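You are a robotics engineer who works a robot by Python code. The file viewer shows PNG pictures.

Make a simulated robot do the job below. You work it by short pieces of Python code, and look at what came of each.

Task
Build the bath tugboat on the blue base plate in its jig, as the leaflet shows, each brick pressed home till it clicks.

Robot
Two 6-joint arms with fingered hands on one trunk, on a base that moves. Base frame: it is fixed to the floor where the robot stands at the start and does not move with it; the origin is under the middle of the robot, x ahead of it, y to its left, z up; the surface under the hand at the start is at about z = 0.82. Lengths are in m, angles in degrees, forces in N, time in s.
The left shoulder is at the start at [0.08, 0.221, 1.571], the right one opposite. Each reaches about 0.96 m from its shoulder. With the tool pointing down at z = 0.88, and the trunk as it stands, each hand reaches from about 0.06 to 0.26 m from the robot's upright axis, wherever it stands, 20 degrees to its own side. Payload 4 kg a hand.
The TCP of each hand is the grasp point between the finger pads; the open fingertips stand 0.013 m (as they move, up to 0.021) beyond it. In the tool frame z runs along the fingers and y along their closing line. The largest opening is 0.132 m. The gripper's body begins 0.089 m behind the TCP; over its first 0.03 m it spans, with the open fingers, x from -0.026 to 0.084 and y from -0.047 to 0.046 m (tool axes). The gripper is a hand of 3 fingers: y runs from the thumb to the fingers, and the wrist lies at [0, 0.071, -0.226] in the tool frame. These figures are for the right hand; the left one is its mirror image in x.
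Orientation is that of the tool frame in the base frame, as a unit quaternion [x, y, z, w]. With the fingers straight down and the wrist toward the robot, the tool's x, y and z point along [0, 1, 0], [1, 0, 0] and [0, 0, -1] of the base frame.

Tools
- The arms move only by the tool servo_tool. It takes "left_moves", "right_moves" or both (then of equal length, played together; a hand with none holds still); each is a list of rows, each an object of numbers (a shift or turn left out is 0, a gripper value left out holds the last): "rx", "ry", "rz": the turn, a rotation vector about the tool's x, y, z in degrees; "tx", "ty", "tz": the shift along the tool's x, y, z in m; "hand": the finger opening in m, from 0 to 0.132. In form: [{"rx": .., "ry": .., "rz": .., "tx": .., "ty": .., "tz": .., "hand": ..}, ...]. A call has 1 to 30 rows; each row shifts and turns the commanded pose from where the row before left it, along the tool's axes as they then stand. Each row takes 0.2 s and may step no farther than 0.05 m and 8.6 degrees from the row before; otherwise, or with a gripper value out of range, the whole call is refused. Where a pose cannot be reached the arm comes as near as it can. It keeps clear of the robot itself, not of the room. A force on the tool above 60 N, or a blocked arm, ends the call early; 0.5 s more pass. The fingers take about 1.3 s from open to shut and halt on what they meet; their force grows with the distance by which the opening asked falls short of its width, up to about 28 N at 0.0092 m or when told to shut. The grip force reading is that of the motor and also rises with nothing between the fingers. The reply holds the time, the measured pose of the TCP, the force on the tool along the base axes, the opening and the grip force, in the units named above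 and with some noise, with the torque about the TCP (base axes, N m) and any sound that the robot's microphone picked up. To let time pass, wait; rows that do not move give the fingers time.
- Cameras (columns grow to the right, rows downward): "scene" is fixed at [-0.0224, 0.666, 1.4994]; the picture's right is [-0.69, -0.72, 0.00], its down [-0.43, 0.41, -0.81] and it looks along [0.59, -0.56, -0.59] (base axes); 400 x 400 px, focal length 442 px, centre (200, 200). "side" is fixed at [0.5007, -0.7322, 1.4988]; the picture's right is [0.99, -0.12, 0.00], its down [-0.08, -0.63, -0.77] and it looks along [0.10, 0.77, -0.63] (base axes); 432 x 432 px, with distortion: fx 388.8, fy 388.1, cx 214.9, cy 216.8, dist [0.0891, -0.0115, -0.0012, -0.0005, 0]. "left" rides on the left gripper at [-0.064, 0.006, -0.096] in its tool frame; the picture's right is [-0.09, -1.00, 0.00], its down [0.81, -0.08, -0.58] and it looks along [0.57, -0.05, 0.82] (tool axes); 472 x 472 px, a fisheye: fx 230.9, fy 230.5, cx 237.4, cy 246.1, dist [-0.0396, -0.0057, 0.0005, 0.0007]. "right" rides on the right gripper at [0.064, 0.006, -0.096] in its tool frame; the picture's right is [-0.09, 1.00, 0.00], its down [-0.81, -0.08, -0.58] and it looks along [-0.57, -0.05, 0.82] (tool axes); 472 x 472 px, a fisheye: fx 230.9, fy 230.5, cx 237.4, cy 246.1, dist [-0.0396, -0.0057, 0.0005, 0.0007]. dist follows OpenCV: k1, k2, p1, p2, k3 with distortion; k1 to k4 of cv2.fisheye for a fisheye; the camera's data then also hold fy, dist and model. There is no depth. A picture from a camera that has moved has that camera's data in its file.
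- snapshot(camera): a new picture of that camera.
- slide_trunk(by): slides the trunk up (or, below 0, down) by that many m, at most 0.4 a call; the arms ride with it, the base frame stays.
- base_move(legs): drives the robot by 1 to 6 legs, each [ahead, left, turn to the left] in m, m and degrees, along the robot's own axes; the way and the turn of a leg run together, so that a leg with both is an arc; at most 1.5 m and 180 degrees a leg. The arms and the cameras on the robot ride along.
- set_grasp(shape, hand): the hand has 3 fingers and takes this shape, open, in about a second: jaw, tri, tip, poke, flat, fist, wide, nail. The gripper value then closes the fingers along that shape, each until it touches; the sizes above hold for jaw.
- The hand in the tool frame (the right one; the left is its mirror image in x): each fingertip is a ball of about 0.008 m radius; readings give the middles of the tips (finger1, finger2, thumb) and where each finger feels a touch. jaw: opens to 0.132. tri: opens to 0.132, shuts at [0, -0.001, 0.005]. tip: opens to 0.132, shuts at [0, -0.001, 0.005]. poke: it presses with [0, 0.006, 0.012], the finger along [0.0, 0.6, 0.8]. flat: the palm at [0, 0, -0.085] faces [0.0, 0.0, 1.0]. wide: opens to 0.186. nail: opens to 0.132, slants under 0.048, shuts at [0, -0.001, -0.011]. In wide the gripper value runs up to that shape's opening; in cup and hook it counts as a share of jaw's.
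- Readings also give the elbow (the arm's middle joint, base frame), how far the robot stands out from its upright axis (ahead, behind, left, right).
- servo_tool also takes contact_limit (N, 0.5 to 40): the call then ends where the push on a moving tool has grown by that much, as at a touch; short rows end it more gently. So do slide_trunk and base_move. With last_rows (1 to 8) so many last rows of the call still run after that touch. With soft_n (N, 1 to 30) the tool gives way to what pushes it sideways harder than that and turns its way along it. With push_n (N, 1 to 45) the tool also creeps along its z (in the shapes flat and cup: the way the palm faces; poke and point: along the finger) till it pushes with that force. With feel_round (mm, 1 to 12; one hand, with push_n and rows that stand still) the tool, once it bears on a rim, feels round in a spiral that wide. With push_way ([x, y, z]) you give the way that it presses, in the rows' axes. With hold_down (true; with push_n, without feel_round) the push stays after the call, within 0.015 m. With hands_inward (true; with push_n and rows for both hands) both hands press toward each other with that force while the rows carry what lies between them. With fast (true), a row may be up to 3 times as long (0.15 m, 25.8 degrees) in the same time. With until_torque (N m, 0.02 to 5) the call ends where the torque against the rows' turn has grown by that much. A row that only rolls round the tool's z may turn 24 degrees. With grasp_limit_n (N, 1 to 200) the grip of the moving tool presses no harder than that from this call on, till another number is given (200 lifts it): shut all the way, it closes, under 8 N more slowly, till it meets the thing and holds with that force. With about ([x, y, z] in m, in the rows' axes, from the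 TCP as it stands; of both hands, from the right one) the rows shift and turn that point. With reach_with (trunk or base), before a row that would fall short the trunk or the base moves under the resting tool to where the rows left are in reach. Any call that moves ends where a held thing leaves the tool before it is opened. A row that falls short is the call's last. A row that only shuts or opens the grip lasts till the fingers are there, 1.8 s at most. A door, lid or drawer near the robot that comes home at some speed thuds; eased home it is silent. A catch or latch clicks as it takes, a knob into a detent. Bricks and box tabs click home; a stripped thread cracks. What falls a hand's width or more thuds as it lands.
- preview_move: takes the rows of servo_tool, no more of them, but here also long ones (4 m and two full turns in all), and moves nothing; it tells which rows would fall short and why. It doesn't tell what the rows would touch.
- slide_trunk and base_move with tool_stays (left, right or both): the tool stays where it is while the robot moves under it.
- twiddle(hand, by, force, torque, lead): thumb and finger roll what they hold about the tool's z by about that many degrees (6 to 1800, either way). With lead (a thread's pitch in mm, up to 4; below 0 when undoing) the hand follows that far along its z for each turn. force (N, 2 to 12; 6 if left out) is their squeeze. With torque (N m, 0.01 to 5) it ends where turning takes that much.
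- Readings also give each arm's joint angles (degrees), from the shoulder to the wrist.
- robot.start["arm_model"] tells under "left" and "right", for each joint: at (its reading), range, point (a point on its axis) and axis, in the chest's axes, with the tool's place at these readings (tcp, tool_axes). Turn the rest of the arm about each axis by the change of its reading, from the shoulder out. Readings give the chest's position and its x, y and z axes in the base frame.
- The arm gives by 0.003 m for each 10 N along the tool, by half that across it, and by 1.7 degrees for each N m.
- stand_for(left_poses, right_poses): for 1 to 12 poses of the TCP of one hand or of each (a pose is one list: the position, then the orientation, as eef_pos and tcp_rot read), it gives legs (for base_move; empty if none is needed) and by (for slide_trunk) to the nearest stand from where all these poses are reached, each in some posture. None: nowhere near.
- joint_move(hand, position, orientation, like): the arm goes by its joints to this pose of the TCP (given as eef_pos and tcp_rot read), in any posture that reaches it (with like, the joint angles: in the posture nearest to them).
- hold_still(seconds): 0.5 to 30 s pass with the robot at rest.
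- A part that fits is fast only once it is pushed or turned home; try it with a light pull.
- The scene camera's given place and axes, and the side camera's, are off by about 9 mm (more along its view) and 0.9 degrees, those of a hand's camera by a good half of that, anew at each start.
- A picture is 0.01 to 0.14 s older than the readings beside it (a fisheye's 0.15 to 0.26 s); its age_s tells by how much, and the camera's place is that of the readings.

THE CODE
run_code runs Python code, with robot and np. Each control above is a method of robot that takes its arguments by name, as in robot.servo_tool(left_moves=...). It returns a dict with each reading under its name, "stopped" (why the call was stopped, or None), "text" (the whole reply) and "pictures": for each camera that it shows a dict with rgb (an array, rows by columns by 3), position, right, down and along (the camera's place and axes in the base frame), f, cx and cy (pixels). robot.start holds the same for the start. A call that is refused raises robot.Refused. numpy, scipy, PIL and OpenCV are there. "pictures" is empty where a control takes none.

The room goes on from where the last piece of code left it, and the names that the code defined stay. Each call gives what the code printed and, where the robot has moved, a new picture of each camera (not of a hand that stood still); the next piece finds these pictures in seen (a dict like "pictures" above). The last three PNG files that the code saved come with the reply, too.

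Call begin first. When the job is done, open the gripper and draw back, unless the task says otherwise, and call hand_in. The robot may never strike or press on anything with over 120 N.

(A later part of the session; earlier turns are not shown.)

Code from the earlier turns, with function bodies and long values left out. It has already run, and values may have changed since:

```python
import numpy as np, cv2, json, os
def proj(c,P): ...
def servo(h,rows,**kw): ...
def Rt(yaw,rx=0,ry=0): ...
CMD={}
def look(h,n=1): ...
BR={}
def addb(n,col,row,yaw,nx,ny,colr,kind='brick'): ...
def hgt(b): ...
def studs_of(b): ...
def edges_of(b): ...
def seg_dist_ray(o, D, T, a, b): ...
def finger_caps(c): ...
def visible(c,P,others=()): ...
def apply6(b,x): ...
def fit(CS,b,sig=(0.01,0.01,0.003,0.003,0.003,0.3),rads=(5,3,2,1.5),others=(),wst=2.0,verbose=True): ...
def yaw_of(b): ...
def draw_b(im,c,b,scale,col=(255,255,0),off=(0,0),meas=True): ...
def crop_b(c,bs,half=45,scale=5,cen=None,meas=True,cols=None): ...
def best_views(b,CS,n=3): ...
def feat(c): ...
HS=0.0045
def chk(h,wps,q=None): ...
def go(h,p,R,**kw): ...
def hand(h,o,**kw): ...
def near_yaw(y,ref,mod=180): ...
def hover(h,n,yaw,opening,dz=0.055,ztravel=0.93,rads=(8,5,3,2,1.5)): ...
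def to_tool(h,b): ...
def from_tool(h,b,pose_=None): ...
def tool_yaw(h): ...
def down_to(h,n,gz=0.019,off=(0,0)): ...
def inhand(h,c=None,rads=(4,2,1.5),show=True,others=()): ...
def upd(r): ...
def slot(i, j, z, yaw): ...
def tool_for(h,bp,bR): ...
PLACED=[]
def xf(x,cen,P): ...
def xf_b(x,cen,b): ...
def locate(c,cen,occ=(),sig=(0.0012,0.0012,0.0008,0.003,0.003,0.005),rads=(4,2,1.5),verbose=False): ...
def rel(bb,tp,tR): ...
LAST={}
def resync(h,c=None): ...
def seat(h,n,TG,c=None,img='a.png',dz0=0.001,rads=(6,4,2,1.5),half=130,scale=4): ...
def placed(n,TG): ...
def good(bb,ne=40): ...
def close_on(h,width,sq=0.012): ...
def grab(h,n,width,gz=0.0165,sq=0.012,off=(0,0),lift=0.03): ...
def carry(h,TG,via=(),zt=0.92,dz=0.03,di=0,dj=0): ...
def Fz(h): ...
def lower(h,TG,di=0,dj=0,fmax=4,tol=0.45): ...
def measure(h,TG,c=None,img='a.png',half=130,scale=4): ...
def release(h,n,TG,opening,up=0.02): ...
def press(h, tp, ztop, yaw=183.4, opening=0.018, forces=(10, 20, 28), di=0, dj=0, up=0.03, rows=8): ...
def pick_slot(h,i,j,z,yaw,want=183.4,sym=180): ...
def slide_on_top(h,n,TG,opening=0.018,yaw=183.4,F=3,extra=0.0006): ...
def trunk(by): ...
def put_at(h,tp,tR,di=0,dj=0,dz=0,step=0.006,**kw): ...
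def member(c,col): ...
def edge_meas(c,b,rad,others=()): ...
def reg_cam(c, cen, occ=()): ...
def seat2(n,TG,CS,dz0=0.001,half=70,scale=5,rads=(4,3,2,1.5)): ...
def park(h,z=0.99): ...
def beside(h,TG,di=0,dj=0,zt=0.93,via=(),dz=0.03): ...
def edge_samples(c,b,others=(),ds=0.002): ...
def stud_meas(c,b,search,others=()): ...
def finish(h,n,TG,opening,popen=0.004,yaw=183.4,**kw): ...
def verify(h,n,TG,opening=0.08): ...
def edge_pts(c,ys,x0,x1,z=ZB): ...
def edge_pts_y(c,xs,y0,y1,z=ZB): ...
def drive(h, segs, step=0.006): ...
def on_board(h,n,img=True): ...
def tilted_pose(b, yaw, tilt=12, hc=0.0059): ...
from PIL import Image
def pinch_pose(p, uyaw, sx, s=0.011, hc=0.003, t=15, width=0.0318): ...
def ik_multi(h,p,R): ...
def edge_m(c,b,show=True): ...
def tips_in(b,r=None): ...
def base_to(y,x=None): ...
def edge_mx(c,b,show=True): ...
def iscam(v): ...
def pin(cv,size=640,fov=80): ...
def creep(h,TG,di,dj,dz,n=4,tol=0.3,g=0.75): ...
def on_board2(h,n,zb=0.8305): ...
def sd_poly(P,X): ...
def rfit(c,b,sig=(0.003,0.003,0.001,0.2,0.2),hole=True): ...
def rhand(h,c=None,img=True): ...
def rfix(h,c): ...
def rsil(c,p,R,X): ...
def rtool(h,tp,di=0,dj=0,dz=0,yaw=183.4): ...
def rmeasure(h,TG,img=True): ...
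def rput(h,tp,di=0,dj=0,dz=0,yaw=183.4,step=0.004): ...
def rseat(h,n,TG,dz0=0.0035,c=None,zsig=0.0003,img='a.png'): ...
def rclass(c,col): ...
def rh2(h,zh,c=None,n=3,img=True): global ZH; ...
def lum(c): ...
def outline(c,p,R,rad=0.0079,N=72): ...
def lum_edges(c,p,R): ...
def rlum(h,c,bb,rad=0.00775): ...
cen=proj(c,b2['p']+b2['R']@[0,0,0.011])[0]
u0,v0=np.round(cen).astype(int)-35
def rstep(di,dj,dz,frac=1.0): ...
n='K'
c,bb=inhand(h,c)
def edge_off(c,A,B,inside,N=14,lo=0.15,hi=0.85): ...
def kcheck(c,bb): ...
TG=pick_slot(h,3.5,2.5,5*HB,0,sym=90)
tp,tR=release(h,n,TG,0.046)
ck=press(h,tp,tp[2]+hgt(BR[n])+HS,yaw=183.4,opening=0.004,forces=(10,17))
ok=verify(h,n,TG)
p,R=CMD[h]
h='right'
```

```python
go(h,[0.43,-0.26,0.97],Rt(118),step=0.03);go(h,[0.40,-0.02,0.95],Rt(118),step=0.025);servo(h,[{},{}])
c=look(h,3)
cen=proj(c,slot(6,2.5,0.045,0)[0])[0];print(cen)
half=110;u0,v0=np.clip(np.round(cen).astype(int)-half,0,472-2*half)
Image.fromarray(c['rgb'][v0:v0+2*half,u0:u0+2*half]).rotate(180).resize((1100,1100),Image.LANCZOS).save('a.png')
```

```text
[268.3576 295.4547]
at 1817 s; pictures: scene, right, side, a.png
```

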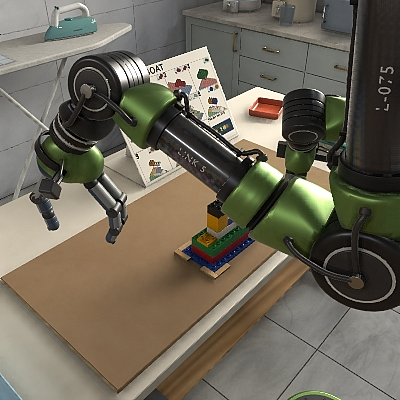

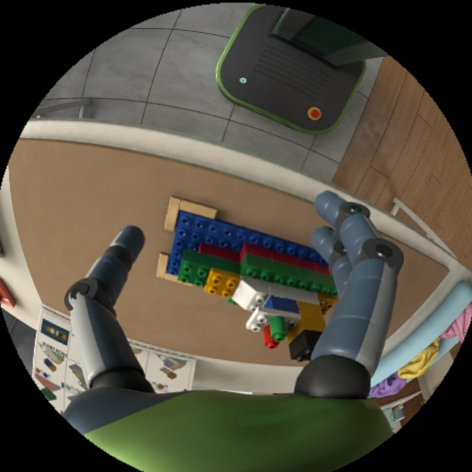

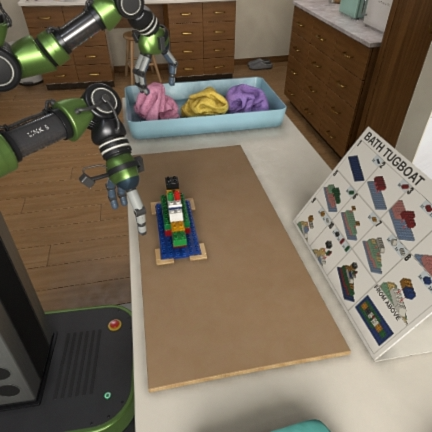

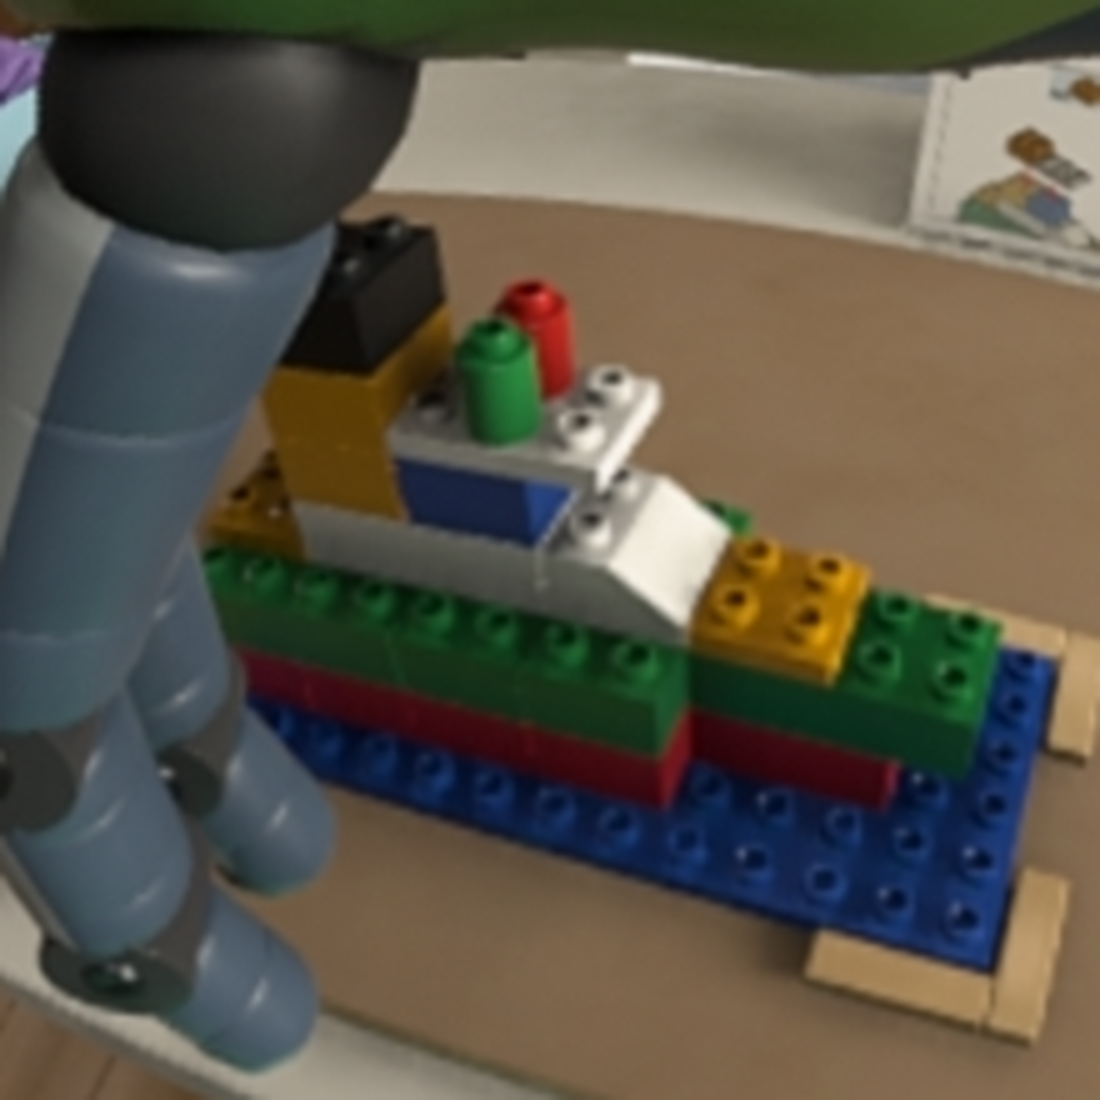

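```python
go(h,[0.43,-0.26,0.97],Rt(118),step=0.025)
Rv=Rt(98,0,-30);print(Rv[:,2])
go(h,[0.60,-0.24,1.0],Rt(105),step=0.03)
go(h,[0.70,-0.22,0.99],Rv,step=0.02,astep=5);servo(h,[{},{},{}])
c=look(h,4)
Image.fromarray(c['rgb']).rotate(180).resize((1416,1416),Image.LANCZOS).save('a.png')
```

```text
[ 0.4951  0.0696 -0.866 ]
at 1826 s; pictures: scene, right, side, a.png
```

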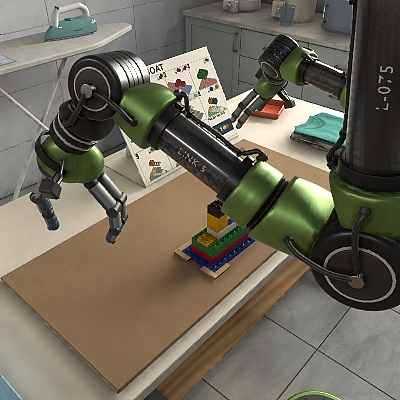

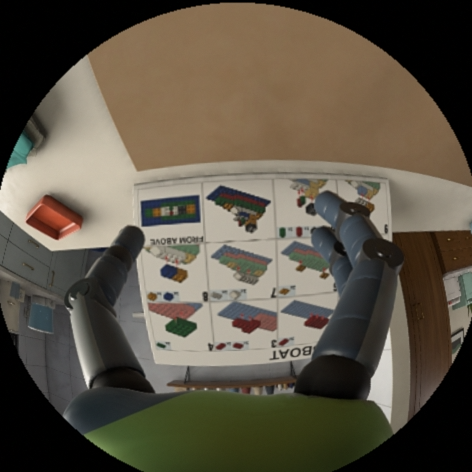

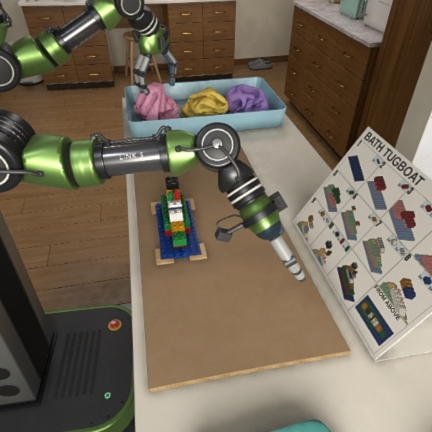

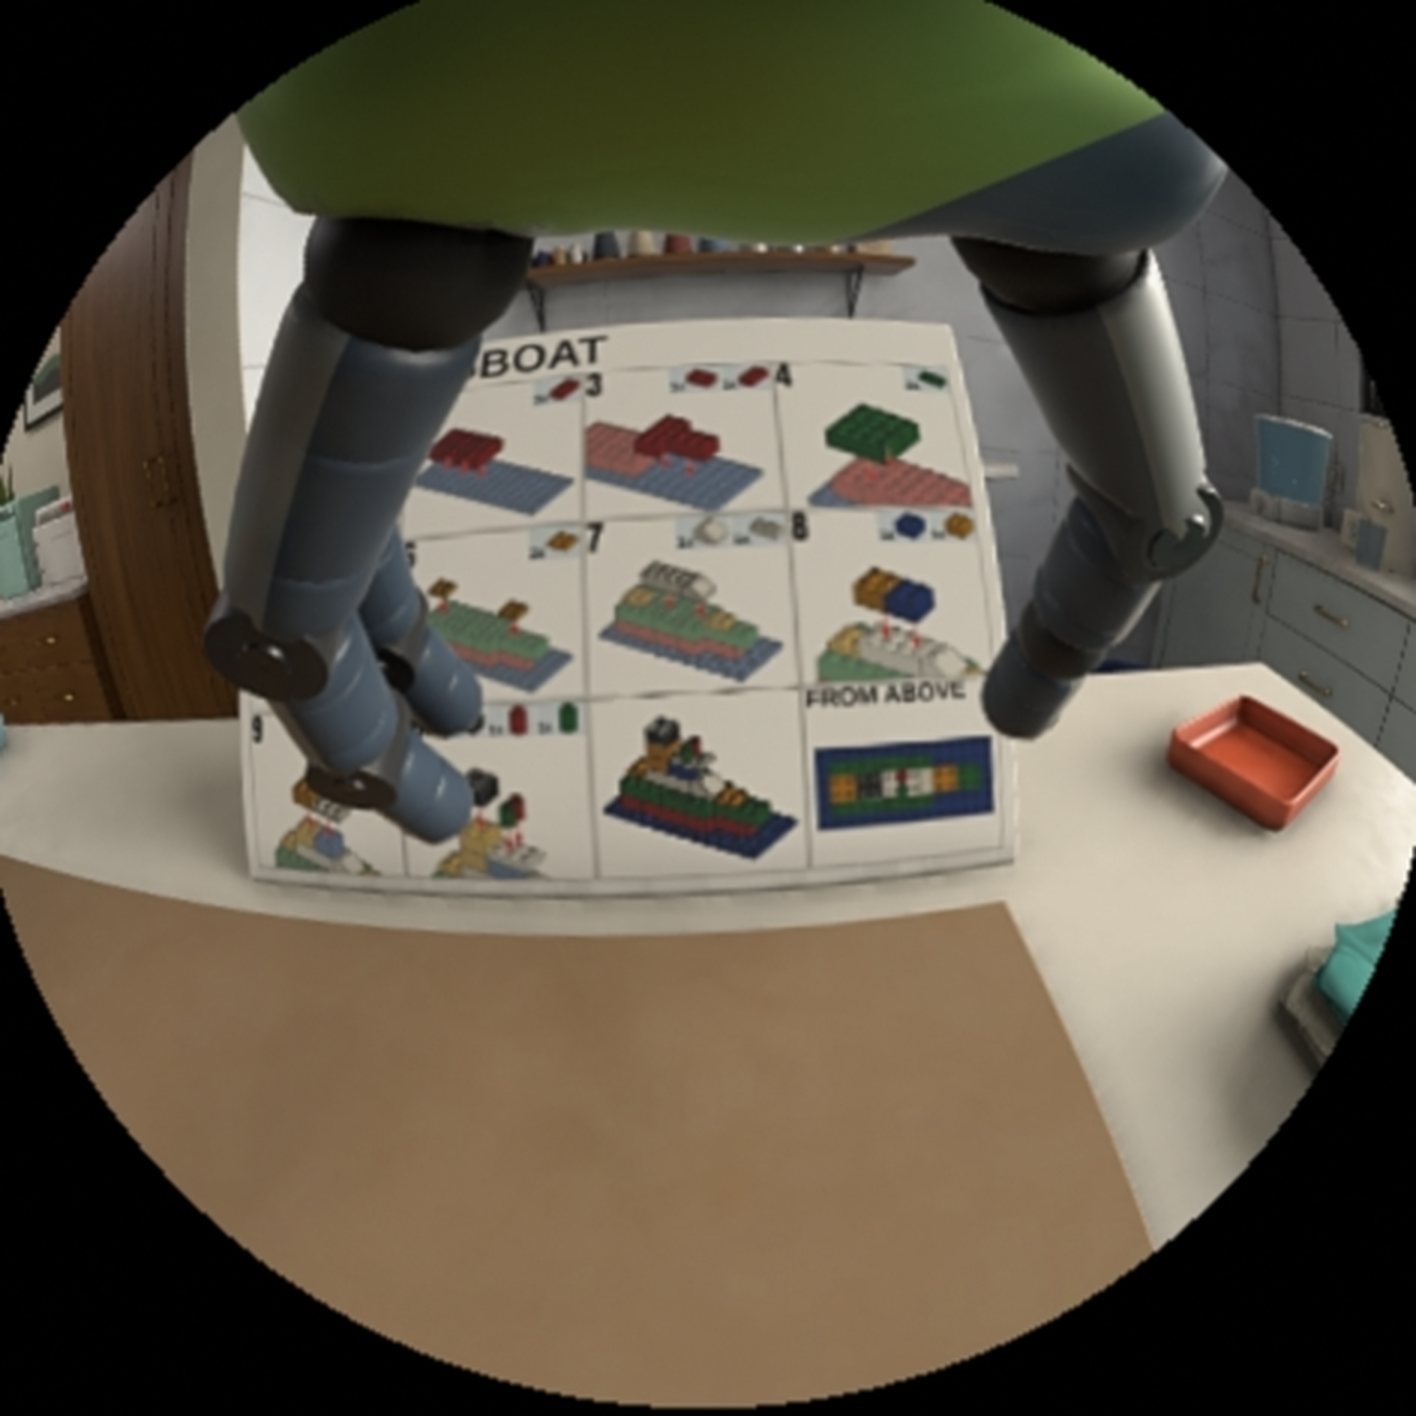

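```python
go(h,[0.58,-0.28,1.03],Rt(105),step=0.02,astep=5)
go(h,[0.47,-0.38,1.08],Rt(115),step=0.03)
r=robot.hold_still(seconds=2)
for k in ('left','right'): print(k,r[k+'_eef_pos'],r[k+'_opening'],r[k+'_grip_force'],r.get(k+'_mean force'))
print(r.get('heard'))
s=robot.snapshot(camera='side')['pictures']['side']['rgb'];s2=robot.snapshot(camera='scene')['pictures']['scene']['rgb']
a=Image.fromarray(s[160:280,120:240]).resize((720,720),Image.LANCZOS);b=Image.fromarray(s2[175:295,165:285]).resize((720,720),Image.LANCZOS)
Image.fromarray(np.hstack([np.array(a),np.array(b)])).save('a.png')
st=robot.start['pictures']
Image.fromarray(np.hstack([st['scene']['rgb'],s2])).resize((1400,700),Image.LANCZOS).save('b.png')
```

```text
left [0.4786, 0.4213, 1.0821] 0.0795 0.0 [-0.14, 0.11, -0.17]
right [0.4695, -0.3804, 1.0795] 0.1004 0.2 [0.12, 0.08, 0.18]
None
at 1832 s; pictures: scene, right, side, a.png, b.png
```

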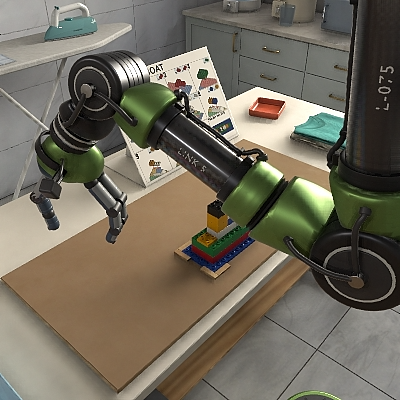

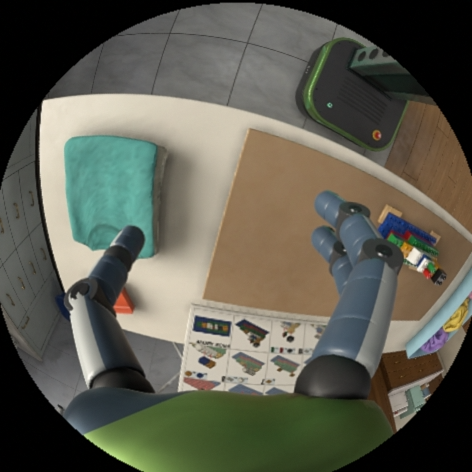

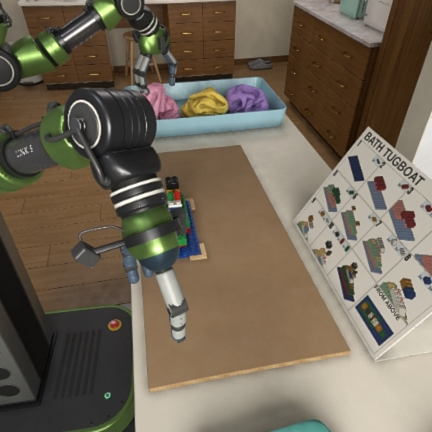

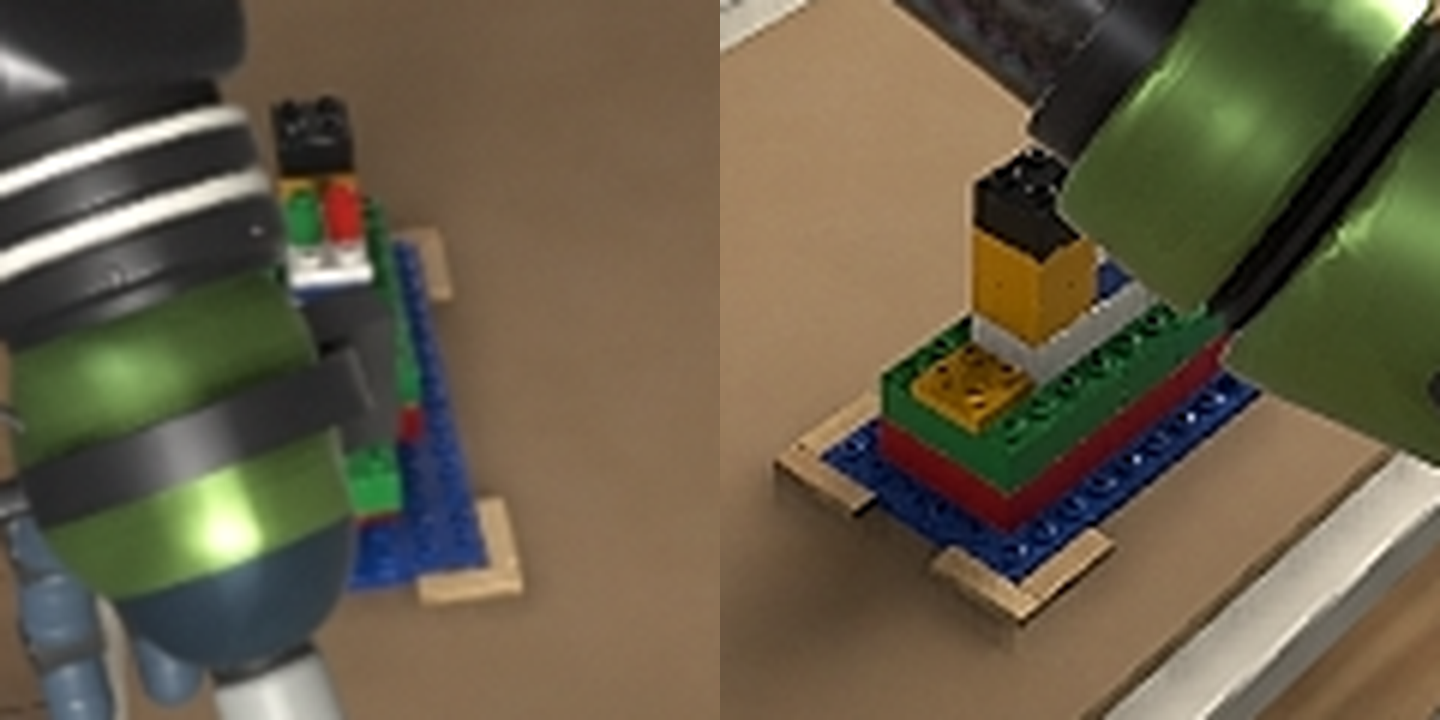

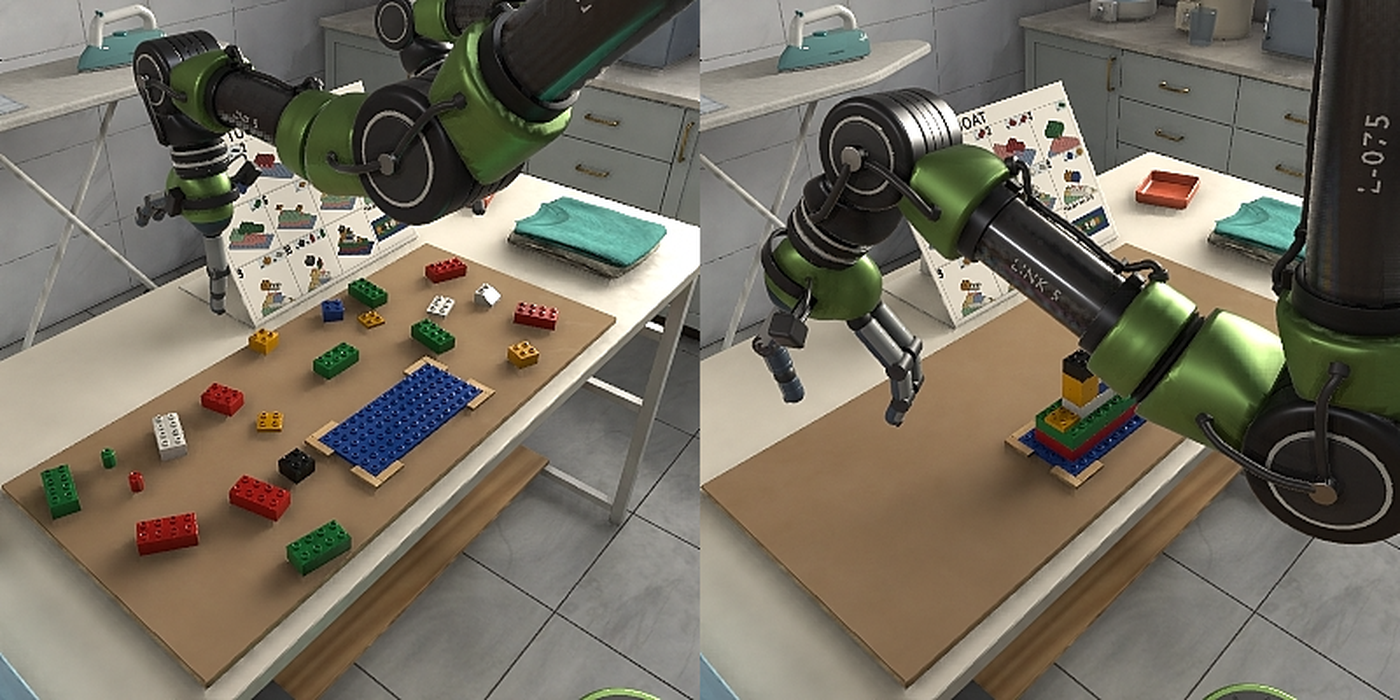

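Request:
hand_in()

```text
Handed in.
```

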